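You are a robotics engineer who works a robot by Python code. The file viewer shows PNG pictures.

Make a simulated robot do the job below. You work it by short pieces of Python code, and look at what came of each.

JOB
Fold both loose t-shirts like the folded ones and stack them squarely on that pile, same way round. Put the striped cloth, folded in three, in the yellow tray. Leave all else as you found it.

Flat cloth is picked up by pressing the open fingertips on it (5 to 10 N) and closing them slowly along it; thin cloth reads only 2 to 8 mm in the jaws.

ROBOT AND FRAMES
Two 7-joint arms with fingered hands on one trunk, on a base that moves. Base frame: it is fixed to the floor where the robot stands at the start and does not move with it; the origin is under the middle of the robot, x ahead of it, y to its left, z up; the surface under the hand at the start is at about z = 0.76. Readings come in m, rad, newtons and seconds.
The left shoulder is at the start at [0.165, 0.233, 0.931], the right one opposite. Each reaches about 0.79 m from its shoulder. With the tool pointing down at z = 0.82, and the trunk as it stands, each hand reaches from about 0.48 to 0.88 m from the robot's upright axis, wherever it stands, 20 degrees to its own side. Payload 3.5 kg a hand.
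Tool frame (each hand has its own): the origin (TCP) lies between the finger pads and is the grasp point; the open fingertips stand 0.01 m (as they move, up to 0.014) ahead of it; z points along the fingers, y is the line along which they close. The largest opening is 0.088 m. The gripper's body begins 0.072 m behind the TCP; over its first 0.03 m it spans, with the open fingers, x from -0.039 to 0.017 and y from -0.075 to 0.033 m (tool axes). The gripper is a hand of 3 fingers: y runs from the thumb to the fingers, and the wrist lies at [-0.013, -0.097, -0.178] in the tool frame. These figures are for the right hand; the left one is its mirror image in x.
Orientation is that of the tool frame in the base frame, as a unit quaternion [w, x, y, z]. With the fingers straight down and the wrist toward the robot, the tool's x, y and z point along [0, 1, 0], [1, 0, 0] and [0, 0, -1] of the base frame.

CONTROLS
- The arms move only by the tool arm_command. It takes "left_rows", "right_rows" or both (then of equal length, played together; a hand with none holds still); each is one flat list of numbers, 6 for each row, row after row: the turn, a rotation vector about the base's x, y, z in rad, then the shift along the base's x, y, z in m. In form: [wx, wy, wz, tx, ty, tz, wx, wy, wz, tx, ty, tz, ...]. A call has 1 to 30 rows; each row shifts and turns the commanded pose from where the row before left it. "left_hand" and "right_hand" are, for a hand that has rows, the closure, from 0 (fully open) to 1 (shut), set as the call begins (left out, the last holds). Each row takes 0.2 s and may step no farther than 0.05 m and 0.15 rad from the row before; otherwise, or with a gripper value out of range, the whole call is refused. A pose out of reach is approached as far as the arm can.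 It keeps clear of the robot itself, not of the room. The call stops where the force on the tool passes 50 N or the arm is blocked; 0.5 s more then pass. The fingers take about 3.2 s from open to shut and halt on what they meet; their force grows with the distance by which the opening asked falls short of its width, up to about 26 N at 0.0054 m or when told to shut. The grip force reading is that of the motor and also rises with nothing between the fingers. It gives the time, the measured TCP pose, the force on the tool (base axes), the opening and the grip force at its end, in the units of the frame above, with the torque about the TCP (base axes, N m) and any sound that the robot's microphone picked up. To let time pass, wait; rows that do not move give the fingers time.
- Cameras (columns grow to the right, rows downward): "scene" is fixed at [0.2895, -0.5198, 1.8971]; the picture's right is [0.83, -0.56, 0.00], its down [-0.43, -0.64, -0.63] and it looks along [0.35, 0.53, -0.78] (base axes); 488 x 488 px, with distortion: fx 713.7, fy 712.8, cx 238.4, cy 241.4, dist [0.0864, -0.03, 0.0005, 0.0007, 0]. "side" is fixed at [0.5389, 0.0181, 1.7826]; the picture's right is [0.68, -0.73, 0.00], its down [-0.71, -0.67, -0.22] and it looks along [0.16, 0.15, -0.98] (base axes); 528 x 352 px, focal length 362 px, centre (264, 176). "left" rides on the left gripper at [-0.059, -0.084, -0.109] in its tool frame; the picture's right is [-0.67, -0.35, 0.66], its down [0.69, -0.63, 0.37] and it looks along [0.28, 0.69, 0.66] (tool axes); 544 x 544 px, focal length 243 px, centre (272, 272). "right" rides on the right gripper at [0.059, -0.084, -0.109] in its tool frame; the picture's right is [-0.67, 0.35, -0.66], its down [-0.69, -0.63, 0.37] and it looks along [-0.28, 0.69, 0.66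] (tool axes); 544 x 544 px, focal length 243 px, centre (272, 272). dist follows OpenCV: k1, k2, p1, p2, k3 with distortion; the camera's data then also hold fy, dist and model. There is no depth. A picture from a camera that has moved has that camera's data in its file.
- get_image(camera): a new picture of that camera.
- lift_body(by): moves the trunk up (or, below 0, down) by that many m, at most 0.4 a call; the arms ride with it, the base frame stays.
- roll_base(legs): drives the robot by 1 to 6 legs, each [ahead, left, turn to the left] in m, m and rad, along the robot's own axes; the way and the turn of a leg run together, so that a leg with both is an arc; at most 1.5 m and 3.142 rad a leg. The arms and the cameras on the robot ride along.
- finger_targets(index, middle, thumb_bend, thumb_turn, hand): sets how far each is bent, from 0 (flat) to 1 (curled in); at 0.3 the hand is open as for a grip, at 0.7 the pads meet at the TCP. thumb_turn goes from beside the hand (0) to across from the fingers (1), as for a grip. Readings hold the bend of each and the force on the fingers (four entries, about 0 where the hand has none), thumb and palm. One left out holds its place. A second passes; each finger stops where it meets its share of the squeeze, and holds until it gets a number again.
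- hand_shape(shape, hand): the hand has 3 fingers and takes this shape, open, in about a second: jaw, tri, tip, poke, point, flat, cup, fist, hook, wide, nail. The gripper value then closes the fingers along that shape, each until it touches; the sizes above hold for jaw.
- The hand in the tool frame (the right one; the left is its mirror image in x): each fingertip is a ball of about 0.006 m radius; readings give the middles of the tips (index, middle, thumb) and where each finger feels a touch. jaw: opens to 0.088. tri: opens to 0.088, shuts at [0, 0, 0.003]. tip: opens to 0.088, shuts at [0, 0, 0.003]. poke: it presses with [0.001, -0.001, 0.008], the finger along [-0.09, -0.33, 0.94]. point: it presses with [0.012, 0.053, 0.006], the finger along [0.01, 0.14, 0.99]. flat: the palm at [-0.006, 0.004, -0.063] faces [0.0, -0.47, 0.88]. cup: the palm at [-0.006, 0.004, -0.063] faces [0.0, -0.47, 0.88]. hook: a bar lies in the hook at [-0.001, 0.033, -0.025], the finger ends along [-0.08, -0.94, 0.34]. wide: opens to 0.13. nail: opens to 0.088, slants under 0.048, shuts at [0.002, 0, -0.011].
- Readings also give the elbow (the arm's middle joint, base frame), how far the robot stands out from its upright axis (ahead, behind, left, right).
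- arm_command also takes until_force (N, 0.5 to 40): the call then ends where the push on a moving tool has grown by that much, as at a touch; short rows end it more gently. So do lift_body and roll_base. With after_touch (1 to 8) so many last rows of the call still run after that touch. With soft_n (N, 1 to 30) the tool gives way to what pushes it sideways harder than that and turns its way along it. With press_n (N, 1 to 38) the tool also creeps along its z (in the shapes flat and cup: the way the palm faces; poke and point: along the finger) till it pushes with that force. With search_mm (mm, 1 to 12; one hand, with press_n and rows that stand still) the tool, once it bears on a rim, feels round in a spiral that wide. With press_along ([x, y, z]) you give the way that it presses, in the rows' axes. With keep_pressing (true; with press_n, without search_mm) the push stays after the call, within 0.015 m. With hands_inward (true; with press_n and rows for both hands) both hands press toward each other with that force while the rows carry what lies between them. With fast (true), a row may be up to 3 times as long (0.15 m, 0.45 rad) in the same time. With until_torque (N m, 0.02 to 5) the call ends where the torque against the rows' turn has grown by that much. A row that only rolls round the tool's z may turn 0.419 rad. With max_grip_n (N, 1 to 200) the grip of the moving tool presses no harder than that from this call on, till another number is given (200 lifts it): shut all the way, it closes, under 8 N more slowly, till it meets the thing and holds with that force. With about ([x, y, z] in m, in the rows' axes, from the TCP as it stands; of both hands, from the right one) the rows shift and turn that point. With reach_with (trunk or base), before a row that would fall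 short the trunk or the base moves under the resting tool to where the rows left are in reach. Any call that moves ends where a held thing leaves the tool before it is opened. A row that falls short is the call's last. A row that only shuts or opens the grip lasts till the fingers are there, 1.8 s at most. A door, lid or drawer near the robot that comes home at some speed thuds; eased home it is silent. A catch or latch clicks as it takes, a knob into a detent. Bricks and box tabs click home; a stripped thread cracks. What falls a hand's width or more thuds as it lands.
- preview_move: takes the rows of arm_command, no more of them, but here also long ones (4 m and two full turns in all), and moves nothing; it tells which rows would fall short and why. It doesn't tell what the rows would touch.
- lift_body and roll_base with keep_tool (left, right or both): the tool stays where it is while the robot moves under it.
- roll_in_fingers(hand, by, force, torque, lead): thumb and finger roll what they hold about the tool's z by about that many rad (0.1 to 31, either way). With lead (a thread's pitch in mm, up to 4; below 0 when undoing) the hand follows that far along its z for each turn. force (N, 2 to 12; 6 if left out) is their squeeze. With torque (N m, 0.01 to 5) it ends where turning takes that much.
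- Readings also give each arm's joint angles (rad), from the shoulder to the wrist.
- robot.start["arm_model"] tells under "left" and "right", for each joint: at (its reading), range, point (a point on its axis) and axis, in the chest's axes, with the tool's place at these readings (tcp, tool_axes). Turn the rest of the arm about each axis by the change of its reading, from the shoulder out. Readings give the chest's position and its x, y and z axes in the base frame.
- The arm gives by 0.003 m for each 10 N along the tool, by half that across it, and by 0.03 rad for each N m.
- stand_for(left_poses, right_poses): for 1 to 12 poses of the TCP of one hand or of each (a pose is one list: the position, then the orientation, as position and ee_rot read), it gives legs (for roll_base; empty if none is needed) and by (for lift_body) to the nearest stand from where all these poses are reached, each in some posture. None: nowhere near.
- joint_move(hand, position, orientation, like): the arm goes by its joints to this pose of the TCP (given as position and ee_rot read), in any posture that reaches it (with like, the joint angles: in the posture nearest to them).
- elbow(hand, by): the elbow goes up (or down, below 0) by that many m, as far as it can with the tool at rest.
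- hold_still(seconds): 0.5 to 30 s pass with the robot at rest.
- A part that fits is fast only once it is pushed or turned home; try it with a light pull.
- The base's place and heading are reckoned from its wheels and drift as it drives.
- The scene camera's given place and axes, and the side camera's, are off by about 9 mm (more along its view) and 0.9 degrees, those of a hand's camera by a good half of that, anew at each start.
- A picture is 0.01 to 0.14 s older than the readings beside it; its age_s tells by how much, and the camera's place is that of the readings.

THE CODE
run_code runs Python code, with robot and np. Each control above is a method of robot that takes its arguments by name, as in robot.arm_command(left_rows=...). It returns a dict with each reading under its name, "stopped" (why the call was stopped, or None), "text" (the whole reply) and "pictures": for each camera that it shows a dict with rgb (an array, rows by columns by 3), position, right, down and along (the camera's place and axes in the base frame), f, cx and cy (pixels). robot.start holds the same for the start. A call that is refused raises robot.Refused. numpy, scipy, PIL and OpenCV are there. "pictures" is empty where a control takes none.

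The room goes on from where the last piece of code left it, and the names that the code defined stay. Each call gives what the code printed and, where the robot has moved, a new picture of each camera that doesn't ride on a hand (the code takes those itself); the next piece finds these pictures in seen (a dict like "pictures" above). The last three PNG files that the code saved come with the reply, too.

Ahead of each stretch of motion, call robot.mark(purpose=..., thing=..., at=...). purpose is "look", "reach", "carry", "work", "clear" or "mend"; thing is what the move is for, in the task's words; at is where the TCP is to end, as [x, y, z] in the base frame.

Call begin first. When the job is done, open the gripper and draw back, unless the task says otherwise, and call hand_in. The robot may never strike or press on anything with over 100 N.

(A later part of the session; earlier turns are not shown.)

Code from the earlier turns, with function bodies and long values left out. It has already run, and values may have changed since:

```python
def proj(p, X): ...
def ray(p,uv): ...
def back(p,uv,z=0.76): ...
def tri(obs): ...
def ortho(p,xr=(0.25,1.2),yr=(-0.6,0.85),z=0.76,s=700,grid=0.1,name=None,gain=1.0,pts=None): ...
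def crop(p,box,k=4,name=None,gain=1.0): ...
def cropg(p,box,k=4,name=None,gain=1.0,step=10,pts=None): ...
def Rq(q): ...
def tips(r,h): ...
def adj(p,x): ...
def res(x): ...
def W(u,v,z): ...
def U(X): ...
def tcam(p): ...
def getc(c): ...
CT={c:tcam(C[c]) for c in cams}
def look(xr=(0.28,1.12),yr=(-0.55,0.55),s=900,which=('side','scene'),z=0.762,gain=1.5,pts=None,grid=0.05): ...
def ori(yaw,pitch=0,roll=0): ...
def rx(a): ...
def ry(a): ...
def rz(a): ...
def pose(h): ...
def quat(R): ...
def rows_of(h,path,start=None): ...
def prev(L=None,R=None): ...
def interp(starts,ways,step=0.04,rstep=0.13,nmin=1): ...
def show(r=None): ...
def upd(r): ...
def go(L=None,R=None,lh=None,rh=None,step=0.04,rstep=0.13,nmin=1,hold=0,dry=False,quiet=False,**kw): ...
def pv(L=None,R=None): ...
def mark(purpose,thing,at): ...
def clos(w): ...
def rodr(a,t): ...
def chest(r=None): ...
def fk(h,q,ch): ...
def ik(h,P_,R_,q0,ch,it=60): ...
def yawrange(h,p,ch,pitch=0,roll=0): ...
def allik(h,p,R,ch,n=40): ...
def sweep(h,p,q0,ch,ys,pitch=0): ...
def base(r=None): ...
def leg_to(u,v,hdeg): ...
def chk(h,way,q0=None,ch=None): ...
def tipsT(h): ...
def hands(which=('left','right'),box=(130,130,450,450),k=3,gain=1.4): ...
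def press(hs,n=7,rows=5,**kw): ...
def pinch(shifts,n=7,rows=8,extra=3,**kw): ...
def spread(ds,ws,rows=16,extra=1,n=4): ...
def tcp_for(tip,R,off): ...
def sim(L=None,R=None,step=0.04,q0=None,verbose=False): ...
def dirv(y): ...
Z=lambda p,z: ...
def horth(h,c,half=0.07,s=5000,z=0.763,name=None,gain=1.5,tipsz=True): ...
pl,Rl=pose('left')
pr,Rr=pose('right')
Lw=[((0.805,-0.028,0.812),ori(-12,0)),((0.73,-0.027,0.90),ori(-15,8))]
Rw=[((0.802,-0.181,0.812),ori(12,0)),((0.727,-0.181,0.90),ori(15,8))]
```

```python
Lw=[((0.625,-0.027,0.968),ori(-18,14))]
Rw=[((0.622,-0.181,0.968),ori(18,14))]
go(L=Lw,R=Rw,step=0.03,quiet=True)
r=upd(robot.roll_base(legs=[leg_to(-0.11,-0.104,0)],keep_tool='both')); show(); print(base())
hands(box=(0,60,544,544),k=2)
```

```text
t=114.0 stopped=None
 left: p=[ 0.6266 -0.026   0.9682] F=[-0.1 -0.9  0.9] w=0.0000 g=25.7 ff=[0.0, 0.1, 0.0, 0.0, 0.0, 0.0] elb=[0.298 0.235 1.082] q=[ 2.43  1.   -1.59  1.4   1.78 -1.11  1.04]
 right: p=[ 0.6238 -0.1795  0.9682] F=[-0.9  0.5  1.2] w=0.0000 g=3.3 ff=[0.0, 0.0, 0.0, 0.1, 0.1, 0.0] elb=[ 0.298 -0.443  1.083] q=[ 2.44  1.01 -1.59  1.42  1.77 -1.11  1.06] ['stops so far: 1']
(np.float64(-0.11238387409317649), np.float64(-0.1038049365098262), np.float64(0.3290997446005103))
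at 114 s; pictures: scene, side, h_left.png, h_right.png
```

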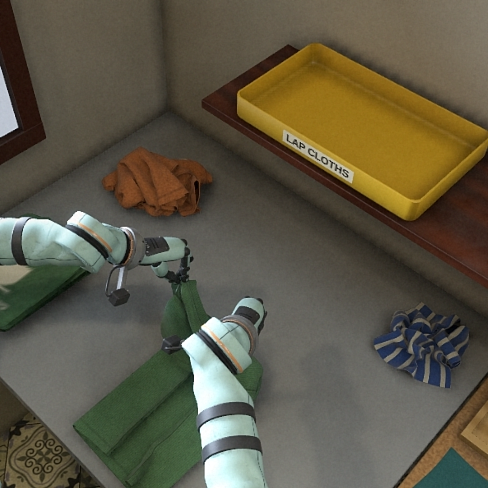

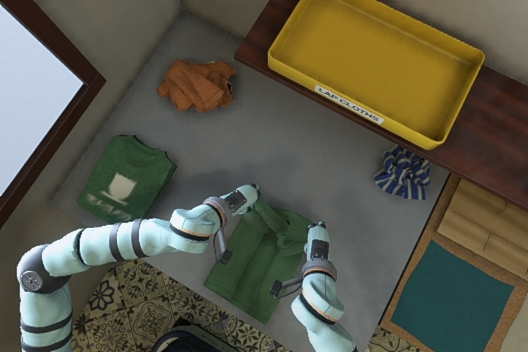

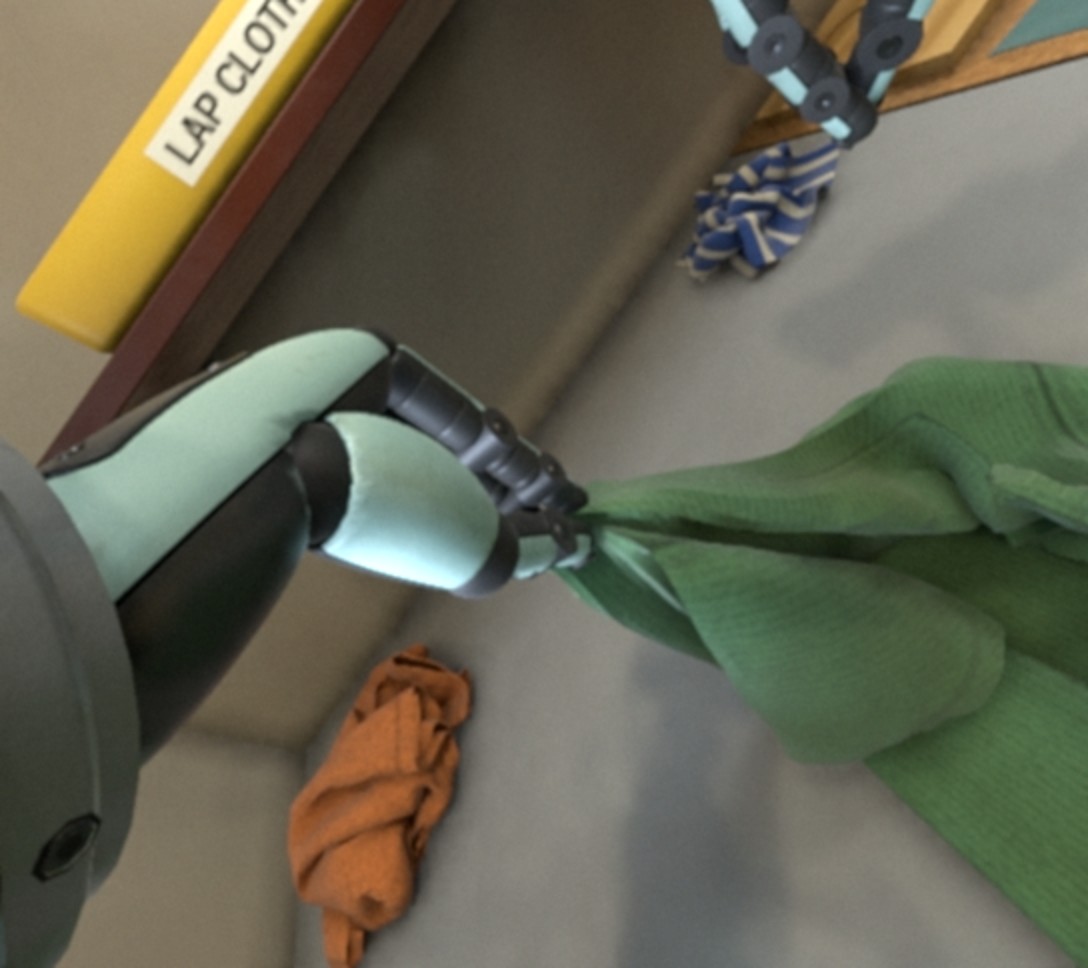

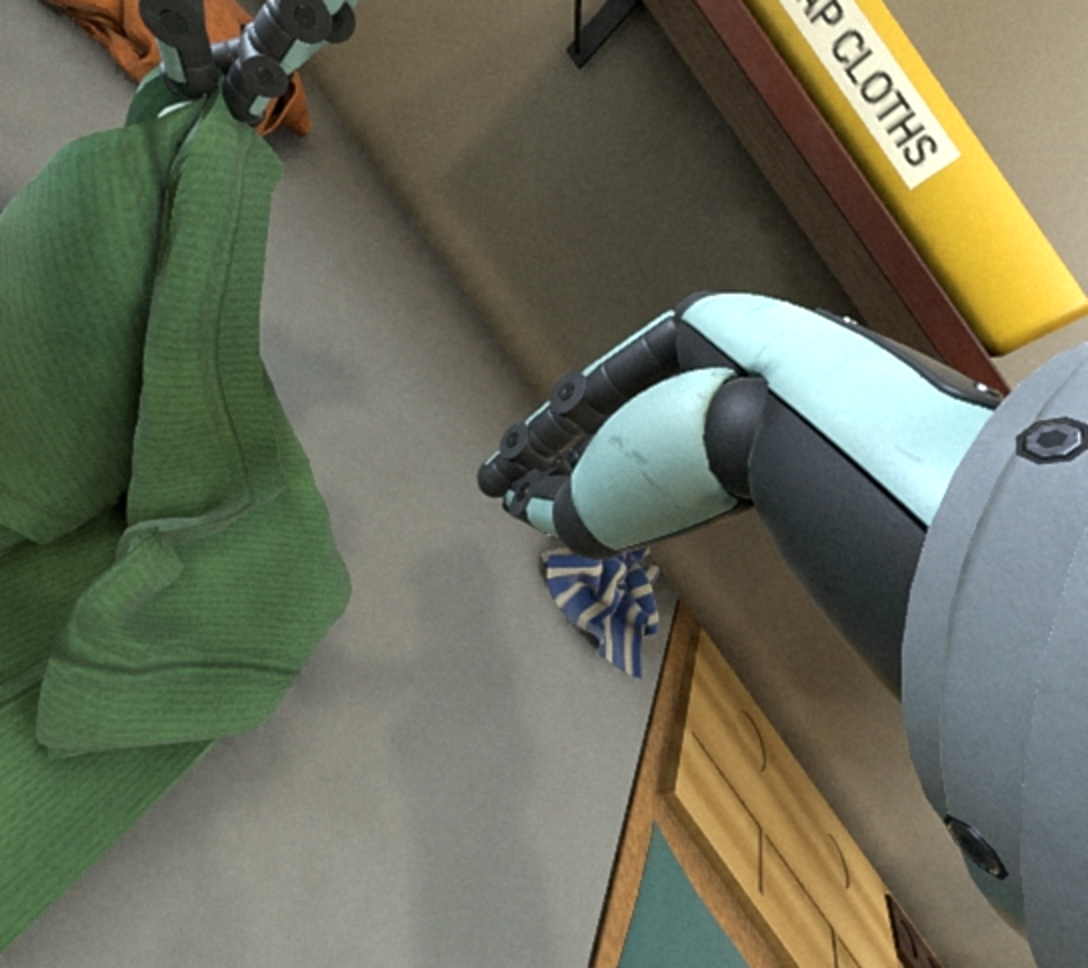

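```python
CT['side']=getc('side'); ortho(CT['side'],(0.35,0.85),(-0.3,0.1),0.77,2000,0.05,'o2.png',2.0)
CT['scene']=getc('scene'); crop(CT['scene'],(120,250,300,430),5,'o3.png',2.0)
crop(CT['right'],(0,60,300,544),2,'h_right.png',1.6)
```

```text
at 115 s; pictures: o2.png, o3.png, h_right.png
```

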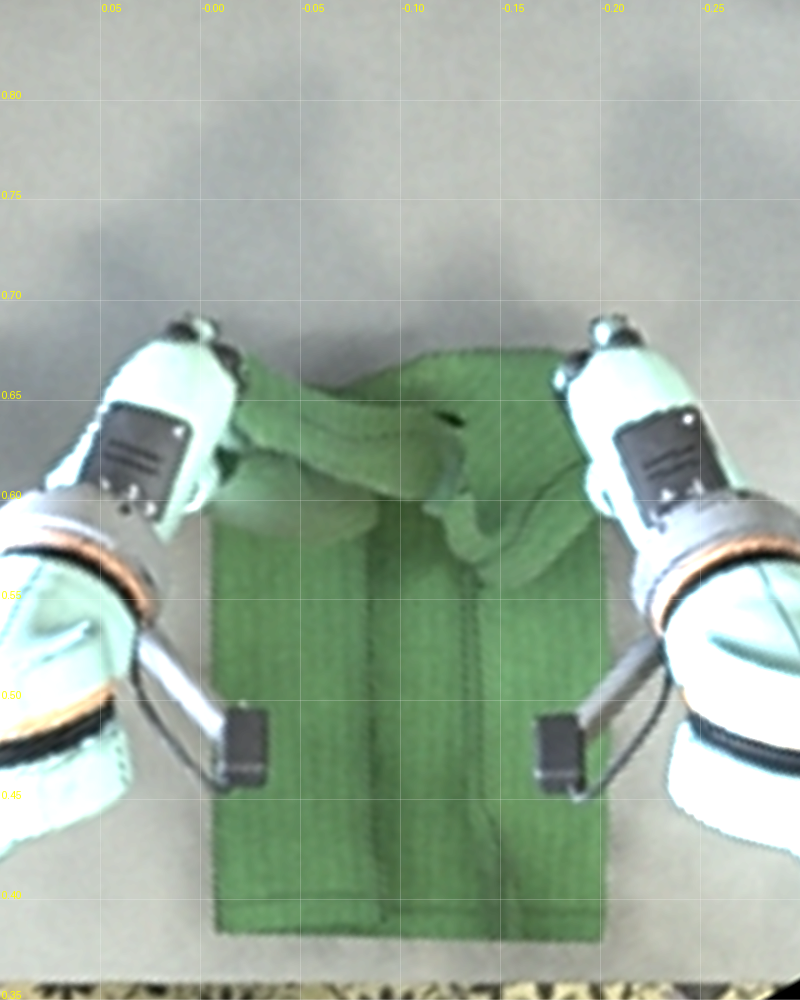

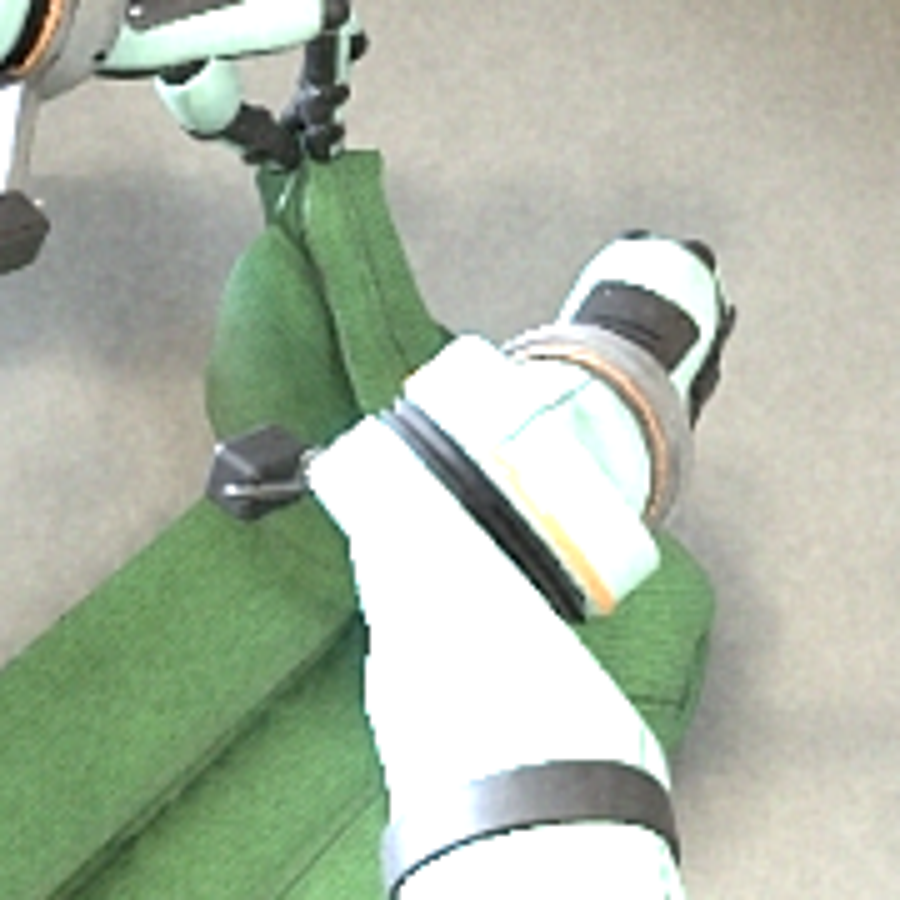

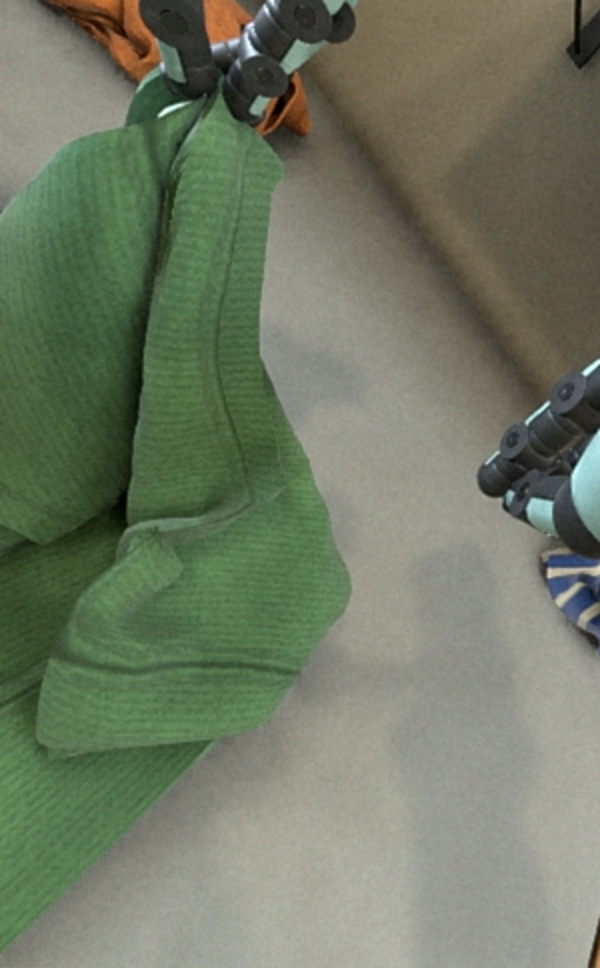

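```python
cropg(CT['right'],(0,230,200,450),5,'c1.png',2.0,20)
cropg(CT['left'],(370,220,544,400),6,'c2.png',2.0,20)
cropg(CT['side'],(240,190,320,270),12,'c3.png',2.5,10)
print(tri([(CT['right'],(82.5,332.5)),(CT['left'],(500,297.5))]))
print(tri([(CT['right'],(140,308.5)),(CT['left'],(462,268))]))
```

```text
(array([ 0.597 , -0.125 ,  0.8482]), [np.float64(0.0014971194959220644), np.float64(0.0014971194959220932)])
(array([ 0.6225, -0.1315,  0.8707]), [np.float64(0.006275795620876175), np.float64(0.0062757956208761186)])
at 115 s; pictures: c1.png, c2.png, c3.png
```

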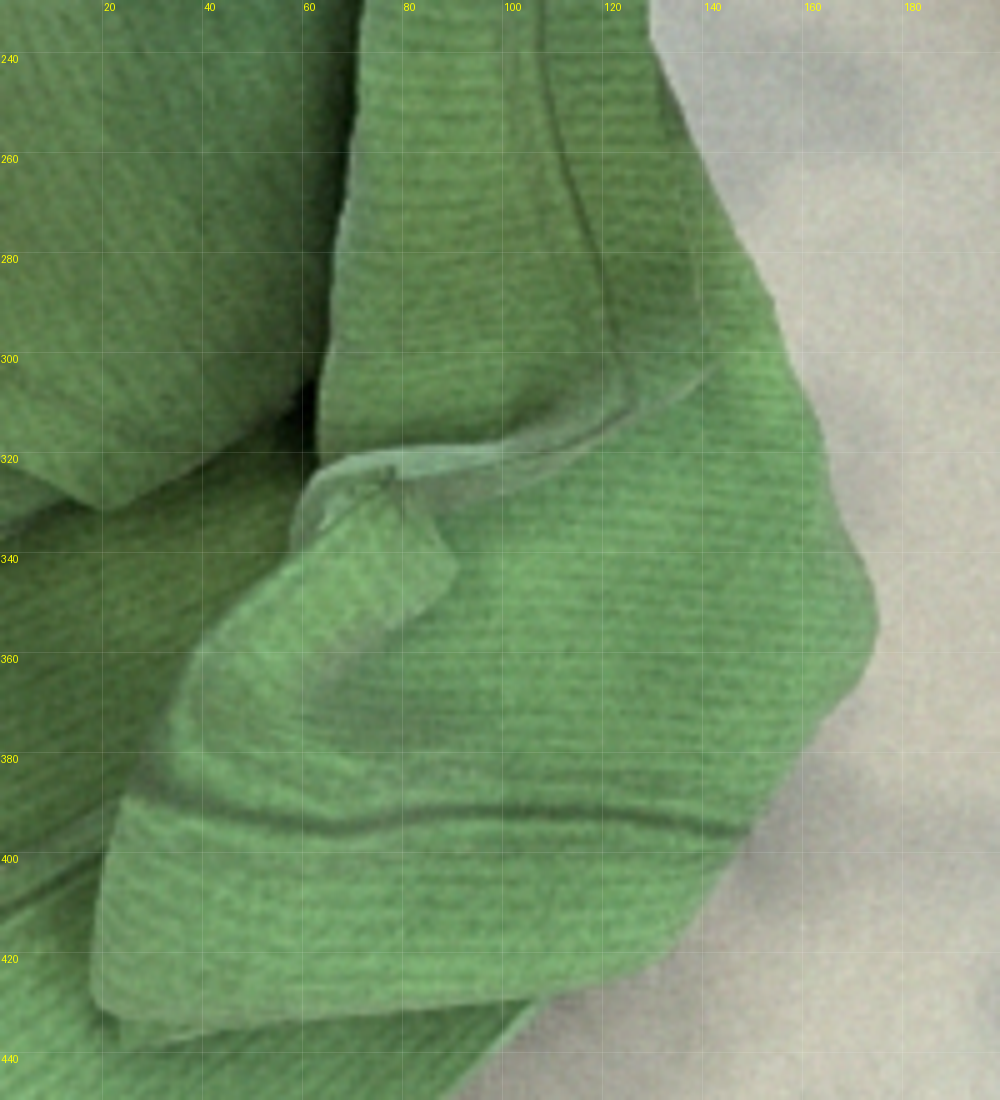

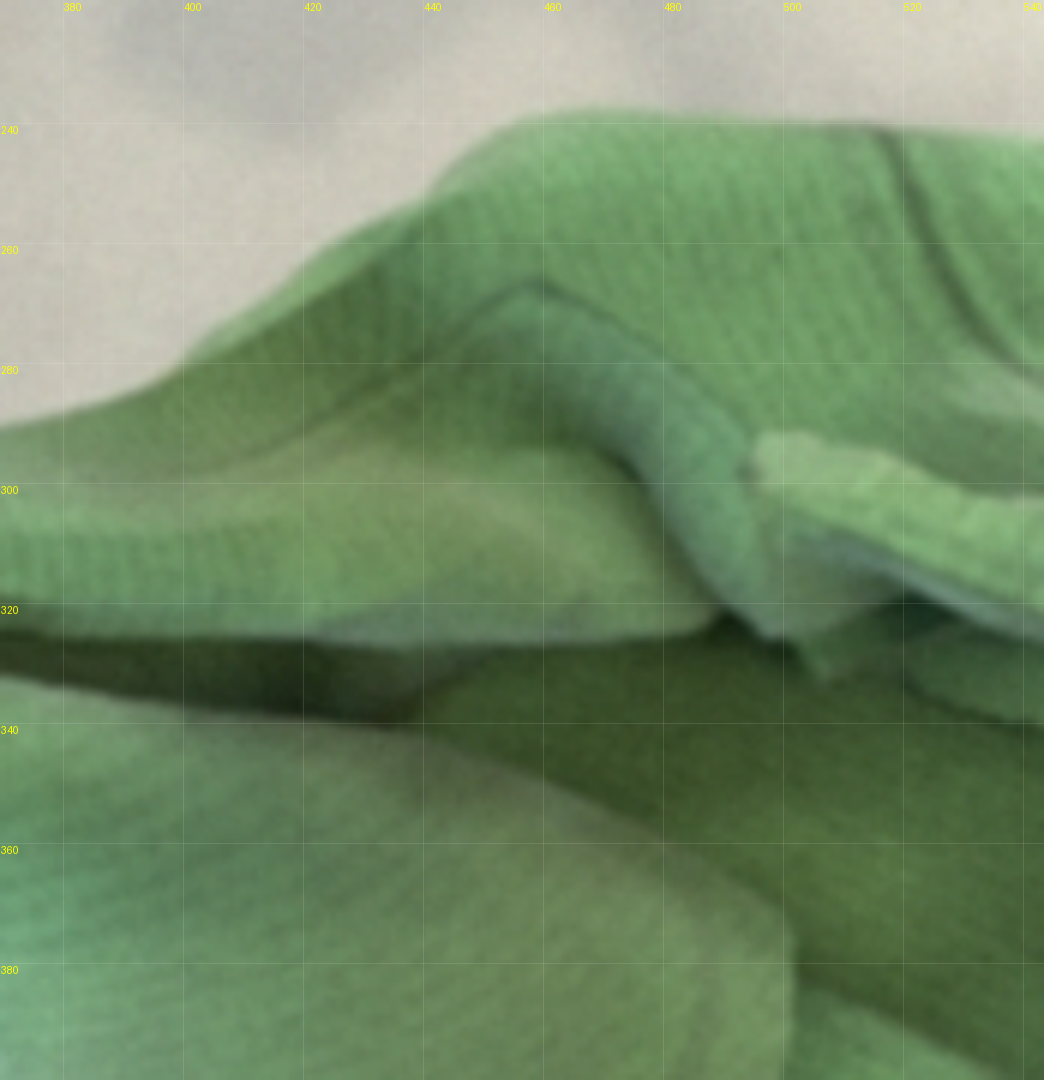

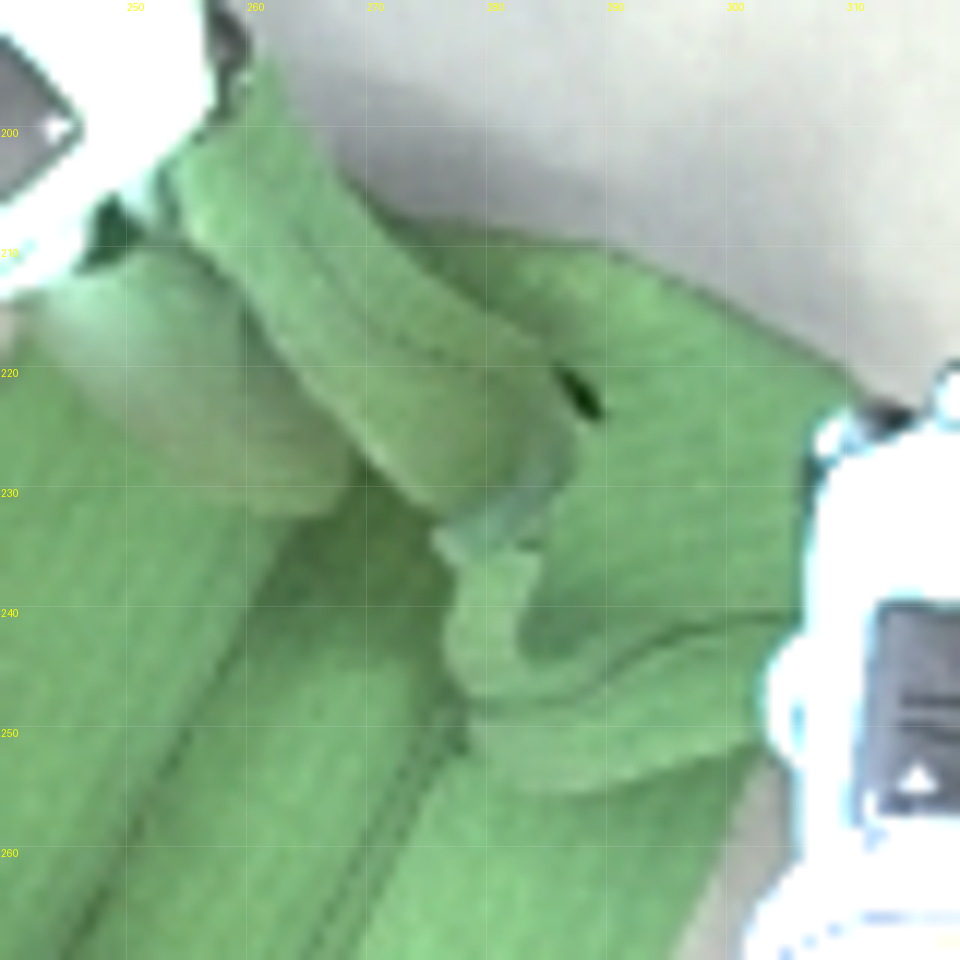

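```python
mark('mend','green t-shirt',(0.83,-0.028,0.785))
r=upd(robot.roll_base(legs=[leg_to(0.045,-0.103,0)],keep_tool='both')); print(base())
Lw=[((0.73,-0.024,0.92),ori(-15,6)),((0.80,-0.022,0.84),ori(-12,0)),((0.828,-0.024,0.79),ori(-12,-3))]
Rw=[((0.68,-0.24,0.95),ori(20,6)),((0.72,-0.27,0.91),ori(20,0)),((0.74,-0.28,0.89),ori(20,0))]
go(L=Lw,R=Rw,step=0.03,rh=clos(0.05))
hands(box=(0,60,544,544),k=2)
look(xr=(0.3,0.95),yr=(-0.45,0.25),s=1200,which=('side',))
```

```text
(np.float64(0.04198288221389787), np.float64(-0.10399080536765727), np.float64(-0.07197071199106476))
t=121.8 stopped=None
 left: p=[ 0.8294 -0.0245  0.789 ] F=[0.1 0.7 1.3] w=0.0000 g=26.3 ff=[0.0, 0.1, 0.1, 0.0, 0.0, 0.0] elb=[0.504 0.169 0.994] q=[ 2.16  0.71 -1.63  0.98  1.87 -1.13  0.92]
 right: p=[ 0.7413 -0.2806  0.8887] F=[-1.4 -1.1  1.6] w=0.0510 g=0.1 ff=[0.0, 0.1, 0.0, 0.0, 0.0, 0.1] elb=[ 0.428 -0.51   1.055] q=[ 2.33  1.23 -1.62  1.56  1.97 -1.19  0.86] ["left joints allow a turn about the tool's z of: [0.698, -0.873]", "right joints allow a turn about the tool's z of: [1.92, -1.396]", 'stops so far: 1']
at 122 s; pictures: scene, side, h_left.png, h_right.png, o_side.png
```

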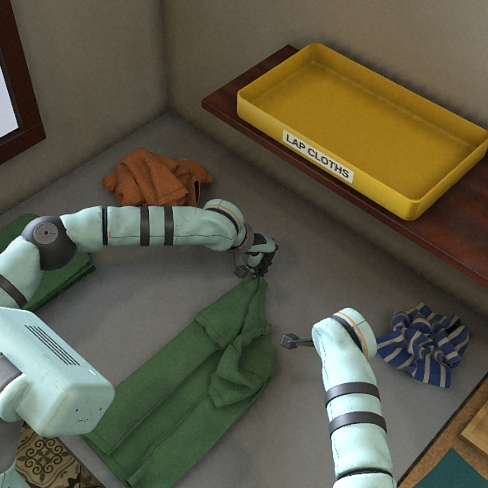

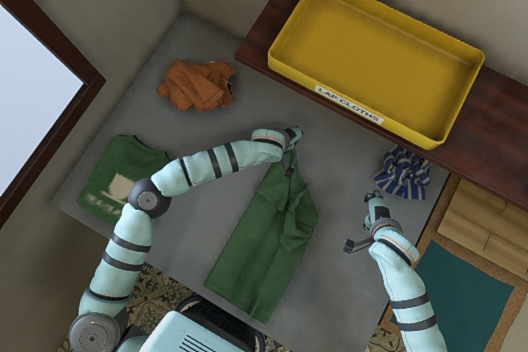

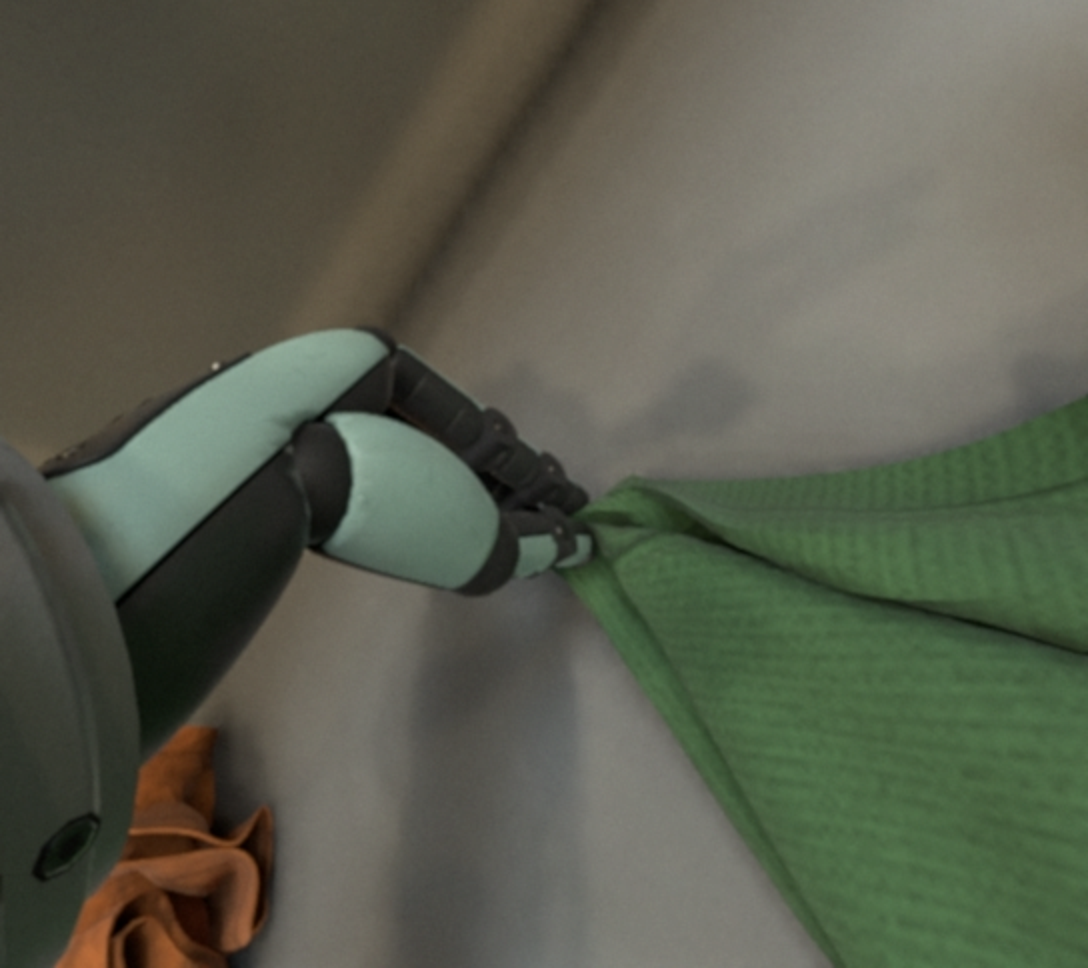

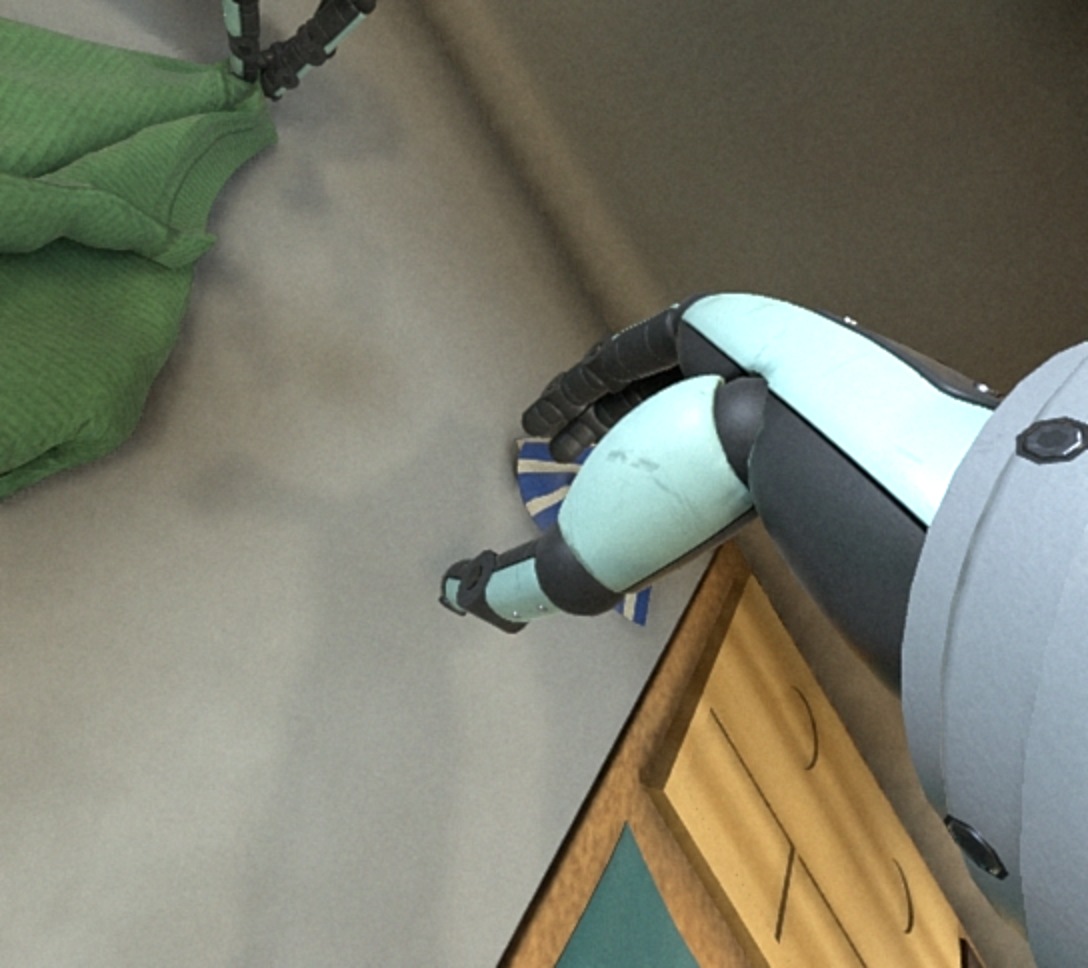

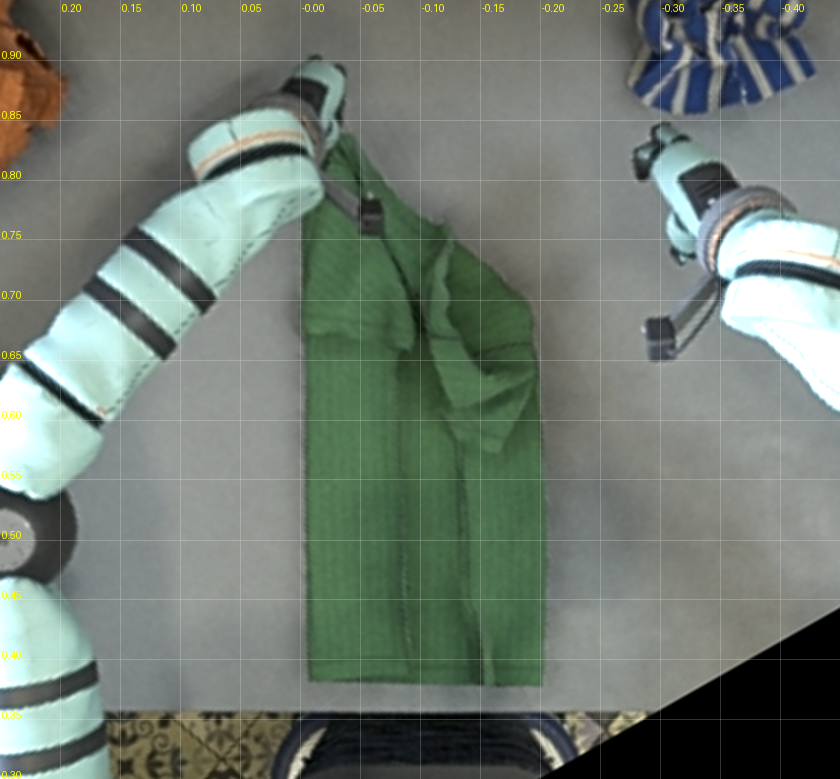

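```python
CT['scene']=getc('scene')
cropg(CT['scene'],(180,260,300,420),7,'c1.png',2.0,10)
cropg(CT['side'],(260,150,330,260),10,'c2.png',2.5,10)
cropg(CT['right'],(0,60,160,320),4,'c3.png',2.0,20)
```

```text
at 122 s; pictures: c1.png, c2.png, c3.png
```

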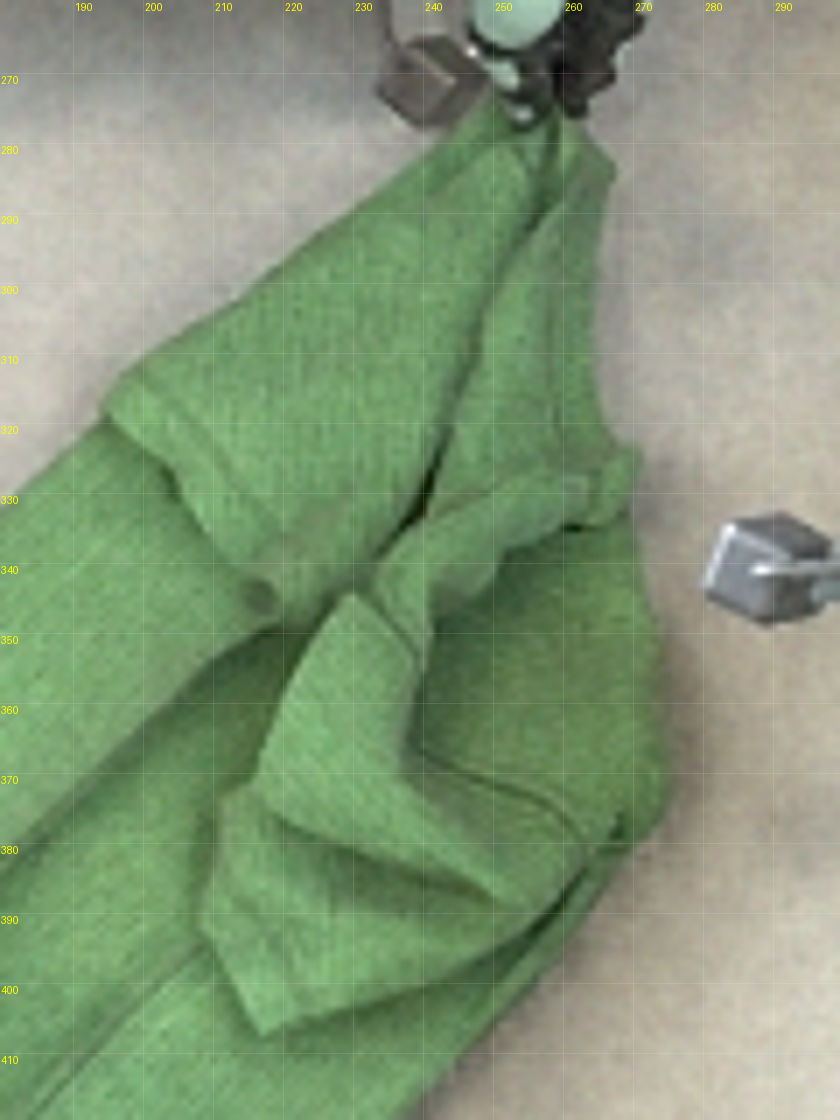

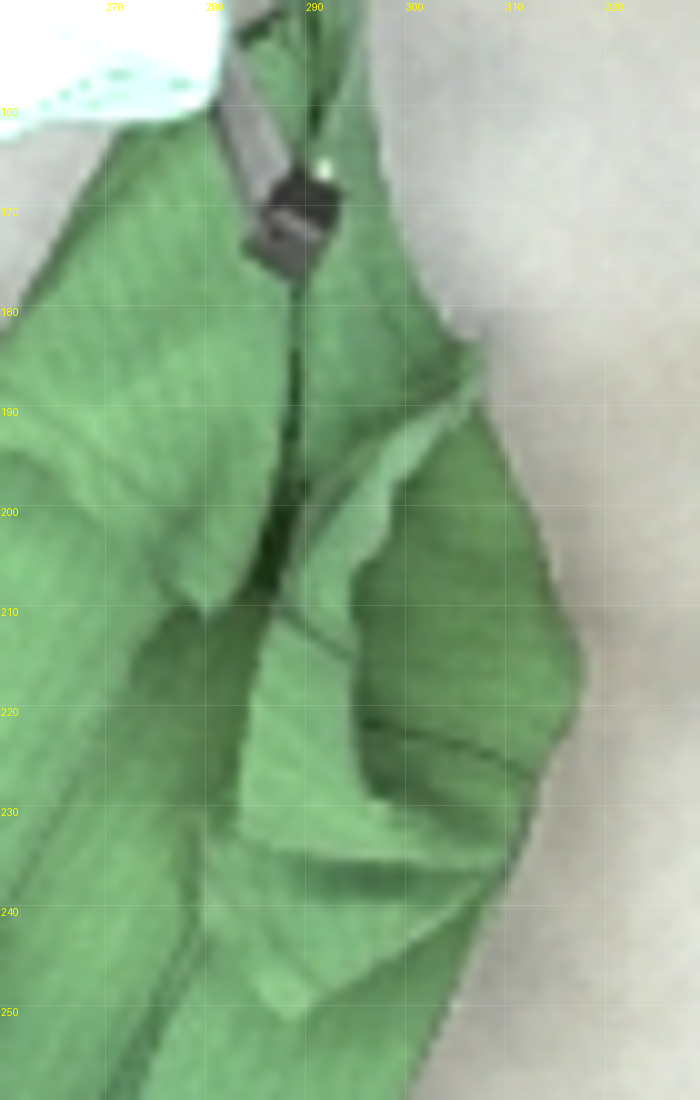

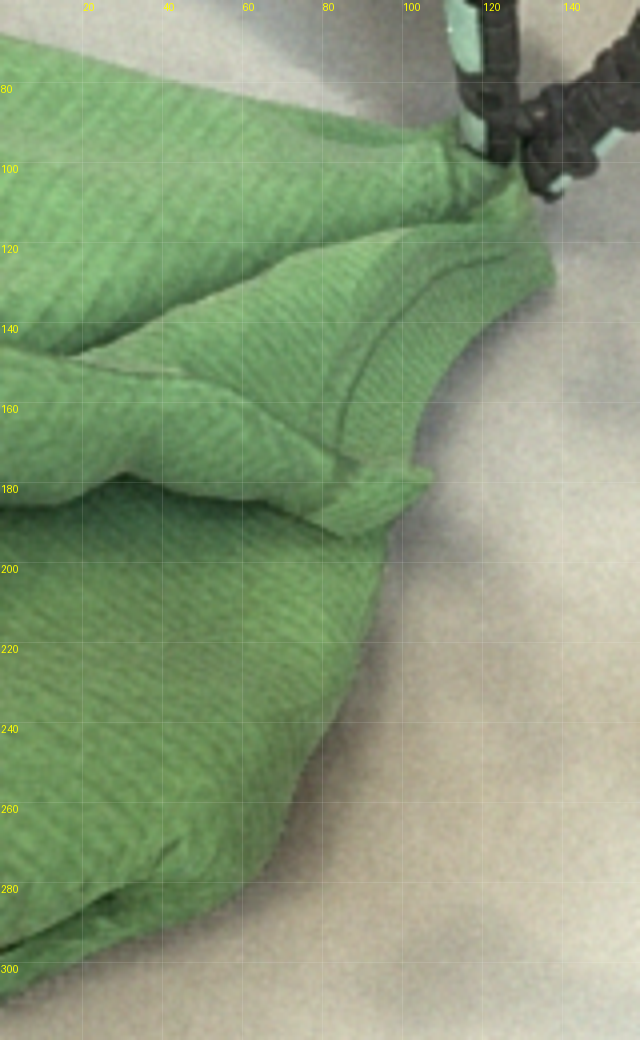

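```python
for a,b,c in [((271,324),(307.5,185),(107,179)),((262,334),(303,192),(82,192)),((250,338),(298,199),(32,178)),((253,329),(297,194),(55,155))]:
    print(tri([(CT['scene'],a),(CT['side'],b),(CT['right'],c)]))
for y in (50,70):
    Rw=[((0.725,-0.15,0.86),ori(y)),((0.728,-0.122,0.83),ori(y)),((0.728,-0.122,0.79),ori(y)),((0.77,-0.165,0.84),ori(y-10)),((0.835,-0.175,0.795),ori(y-20,5))]
    sim(None,Rw)
```

```text
(array([ 0.7575, -0.1229,  0.7848]), [np.float64(0.0004653192270350984), np.float64(0.001132434890677857), np.float64(0.0014700370426785766)])
(array([ 0.7385, -0.1211,  0.768 ]), [np.float64(0.002657960435231337), np.float64(0.0022257607114172908), np.float64(0.0037120613116524087)])
(array([ 0.7086, -0.1173,  0.7848]), [np.float64(0.002404046498987963), np.float64(0.0011938086910778158), np.float64(0.0013880122603724112)])
(array([ 0.7209, -0.1104,  0.7983]), [np.float64(0.001731942203347959), np.float64(0.0038994628116869818), np.float64(0.005299629693531532)])
 right: maxerr 0.000 elbow zmin 0.978 v[-0.50,-0.40] end [ 0.5  -0.4   0.98] wrist zmin 0.96 zmax 1.06 umax 0.74 vmax -0.20 qend [ 2.09  0.75 -1.55  0.99  1.91 -0.9   0.45] q4[0.99,1.53]
12 rows: every row is in reach
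 right: maxerr 0.000 elbow zmin 0.955 v[-0.50,-0.38] end [ 0.51 -0.38  0.96] wrist zmin 0.96 zmax 1.07 umax 0.77 vmax -0.22 qend [ 2.01  0.68 -1.36  0.75  2.25 -1.07 -0.18] q4[0.75,1.53]
14 rows: every row is in reach
at 122 s; pictures: scene, side
```

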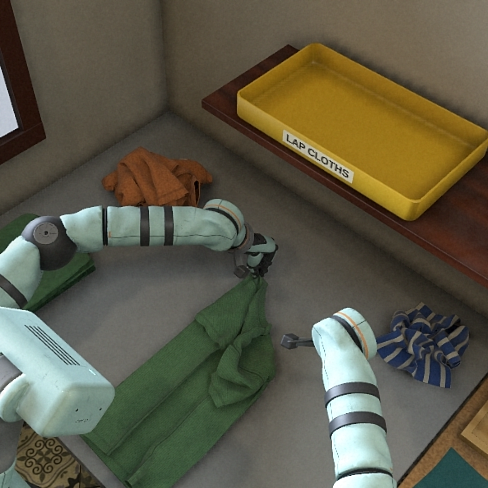

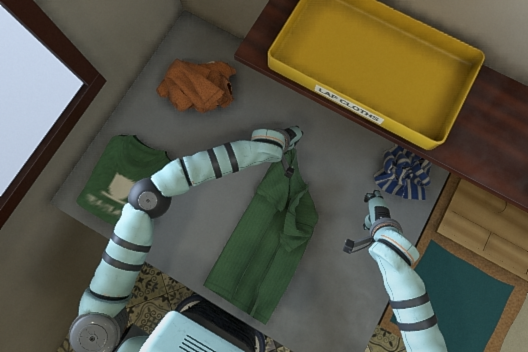

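```python
Rw=[((0.728,-0.14,0.85),ori(50)),((0.728,-0.117,0.82),ori(55)),((0.728,-0.117,0.782),ori(55))]
R2=[((0.745,-0.135,0.82),ori(58)),((0.79,-0.165,0.83),ori(66,0,-6)),((0.83,-0.172,0.795),ori(72,0,-12))]
sim(None,Rw+R2)
mark('mend','green t-shirt',(0.728,-0.117,0.782))
go(R=Rw,rh=clos(0.04),quiet=True)
def shut(hs,rows=8,**kw):
    k={}
    for h in hs: k[h+'_rows']=[0.0]*6*rows; k[h+'_hand']=1.0
    r=upd(robot.arm_command(**k,**kw)); show(r); return r
shut(['right'],8)
hands(which=('right',),box=(100,140,460,500),k=3)
```

```text
right: maxerr 0.000 elbow zmin 0.951 v[-0.50,-0.36] end [ 0.51 -0.36  0.95] wrist zmin 0.96 zmax 1.06 umax 0.78 vmax -0.20 qend [ 2.01  0.62 -1.26  0.67  2.26 -1.24 -0.58] q4[0.67,1.53]
13 rows: every row is in reach
t=127.8 stopped=None
 left: p=[ 0.8295 -0.0244  0.7889] F=[-0.8 -0.2 -0.1] w=0.0000 g=25.9 ff=[0.0, 0.1, 0.1, 0.1, 0.1, 0.1] elb=[0.503 0.168 0.995] q=[ 2.15  0.71 -1.63  0.97  1.87 -1.13  0.92]
 right: p=[ 0.7276 -0.1166  0.7825] F=[0.2 0.9 1.5] w=0.0000 g=26.1 ff=[0.0, 0.0, 0.1, 0.0, 0.1, 0.0] elb=[ 0.494 -0.424  0.987] q=[ 2.08  0.85 -1.49  1.4   2.   -0.97  0.28] ["right joints allow a turn about the tool's z of: [1.92, -1.047]", 'stops so far: 1']
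at 128 s; pictures: scene, side, h_right.png
```

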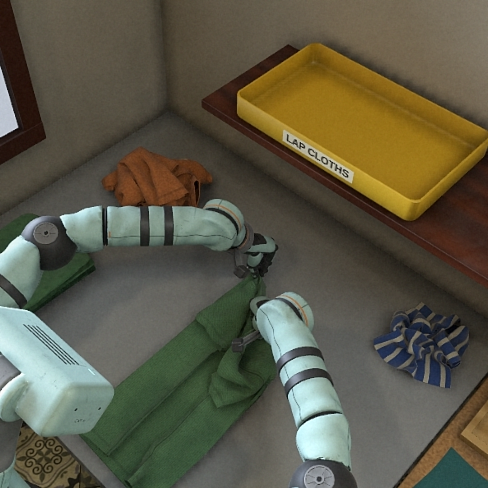

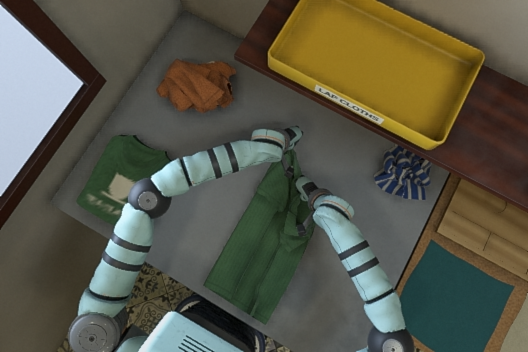

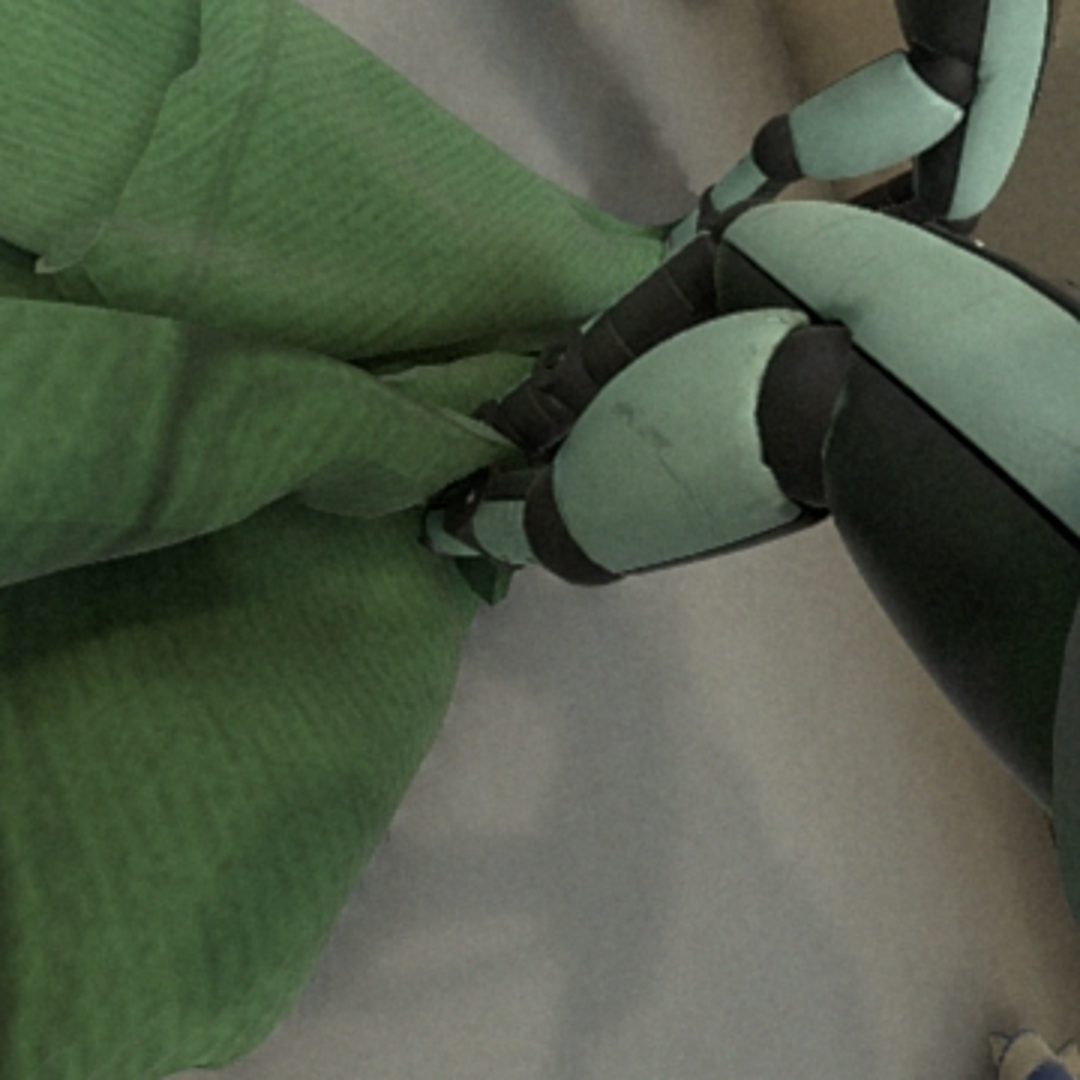

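```python
go(R=R2,step=0.025)
hands(box=(0,60,544,544),k=2)
look(xr=(0.3,0.95),yr=(-0.45,0.25),s=1200,which=('side',))
```

```text
t=129.8 stopped=None
 left: p=[ 0.8296 -0.0246  0.789 ] F=[ 0.6 -2.7  0. ] w=0.0000 g=26.0 ff=[0.1, 0.0, 0.0, 0.0, 0.0, 0.1] elb=[0.503 0.168 0.995] q=[ 2.15  0.71 -1.63  0.98  1.87 -1.13  0.92]
 right: p=[ 0.831  -0.1712  0.7944] F=[-0.3  1.8  0.8] w=0.0000 g=26.1 ff=[0.0, 0.0, 0.0, 0.0, 0.1, 0.0] elb=[ 0.509 -0.37   0.953] q=[ 2.    0.64 -1.23  0.72  2.23 -1.24 -0.55] ["right joints allow a turn about the tool's z of: [1.92, 0.0]", 'stops so far: 1']
at 131 s; pictures: scene, side, h_left.png, h_right.png, o_side.png
```

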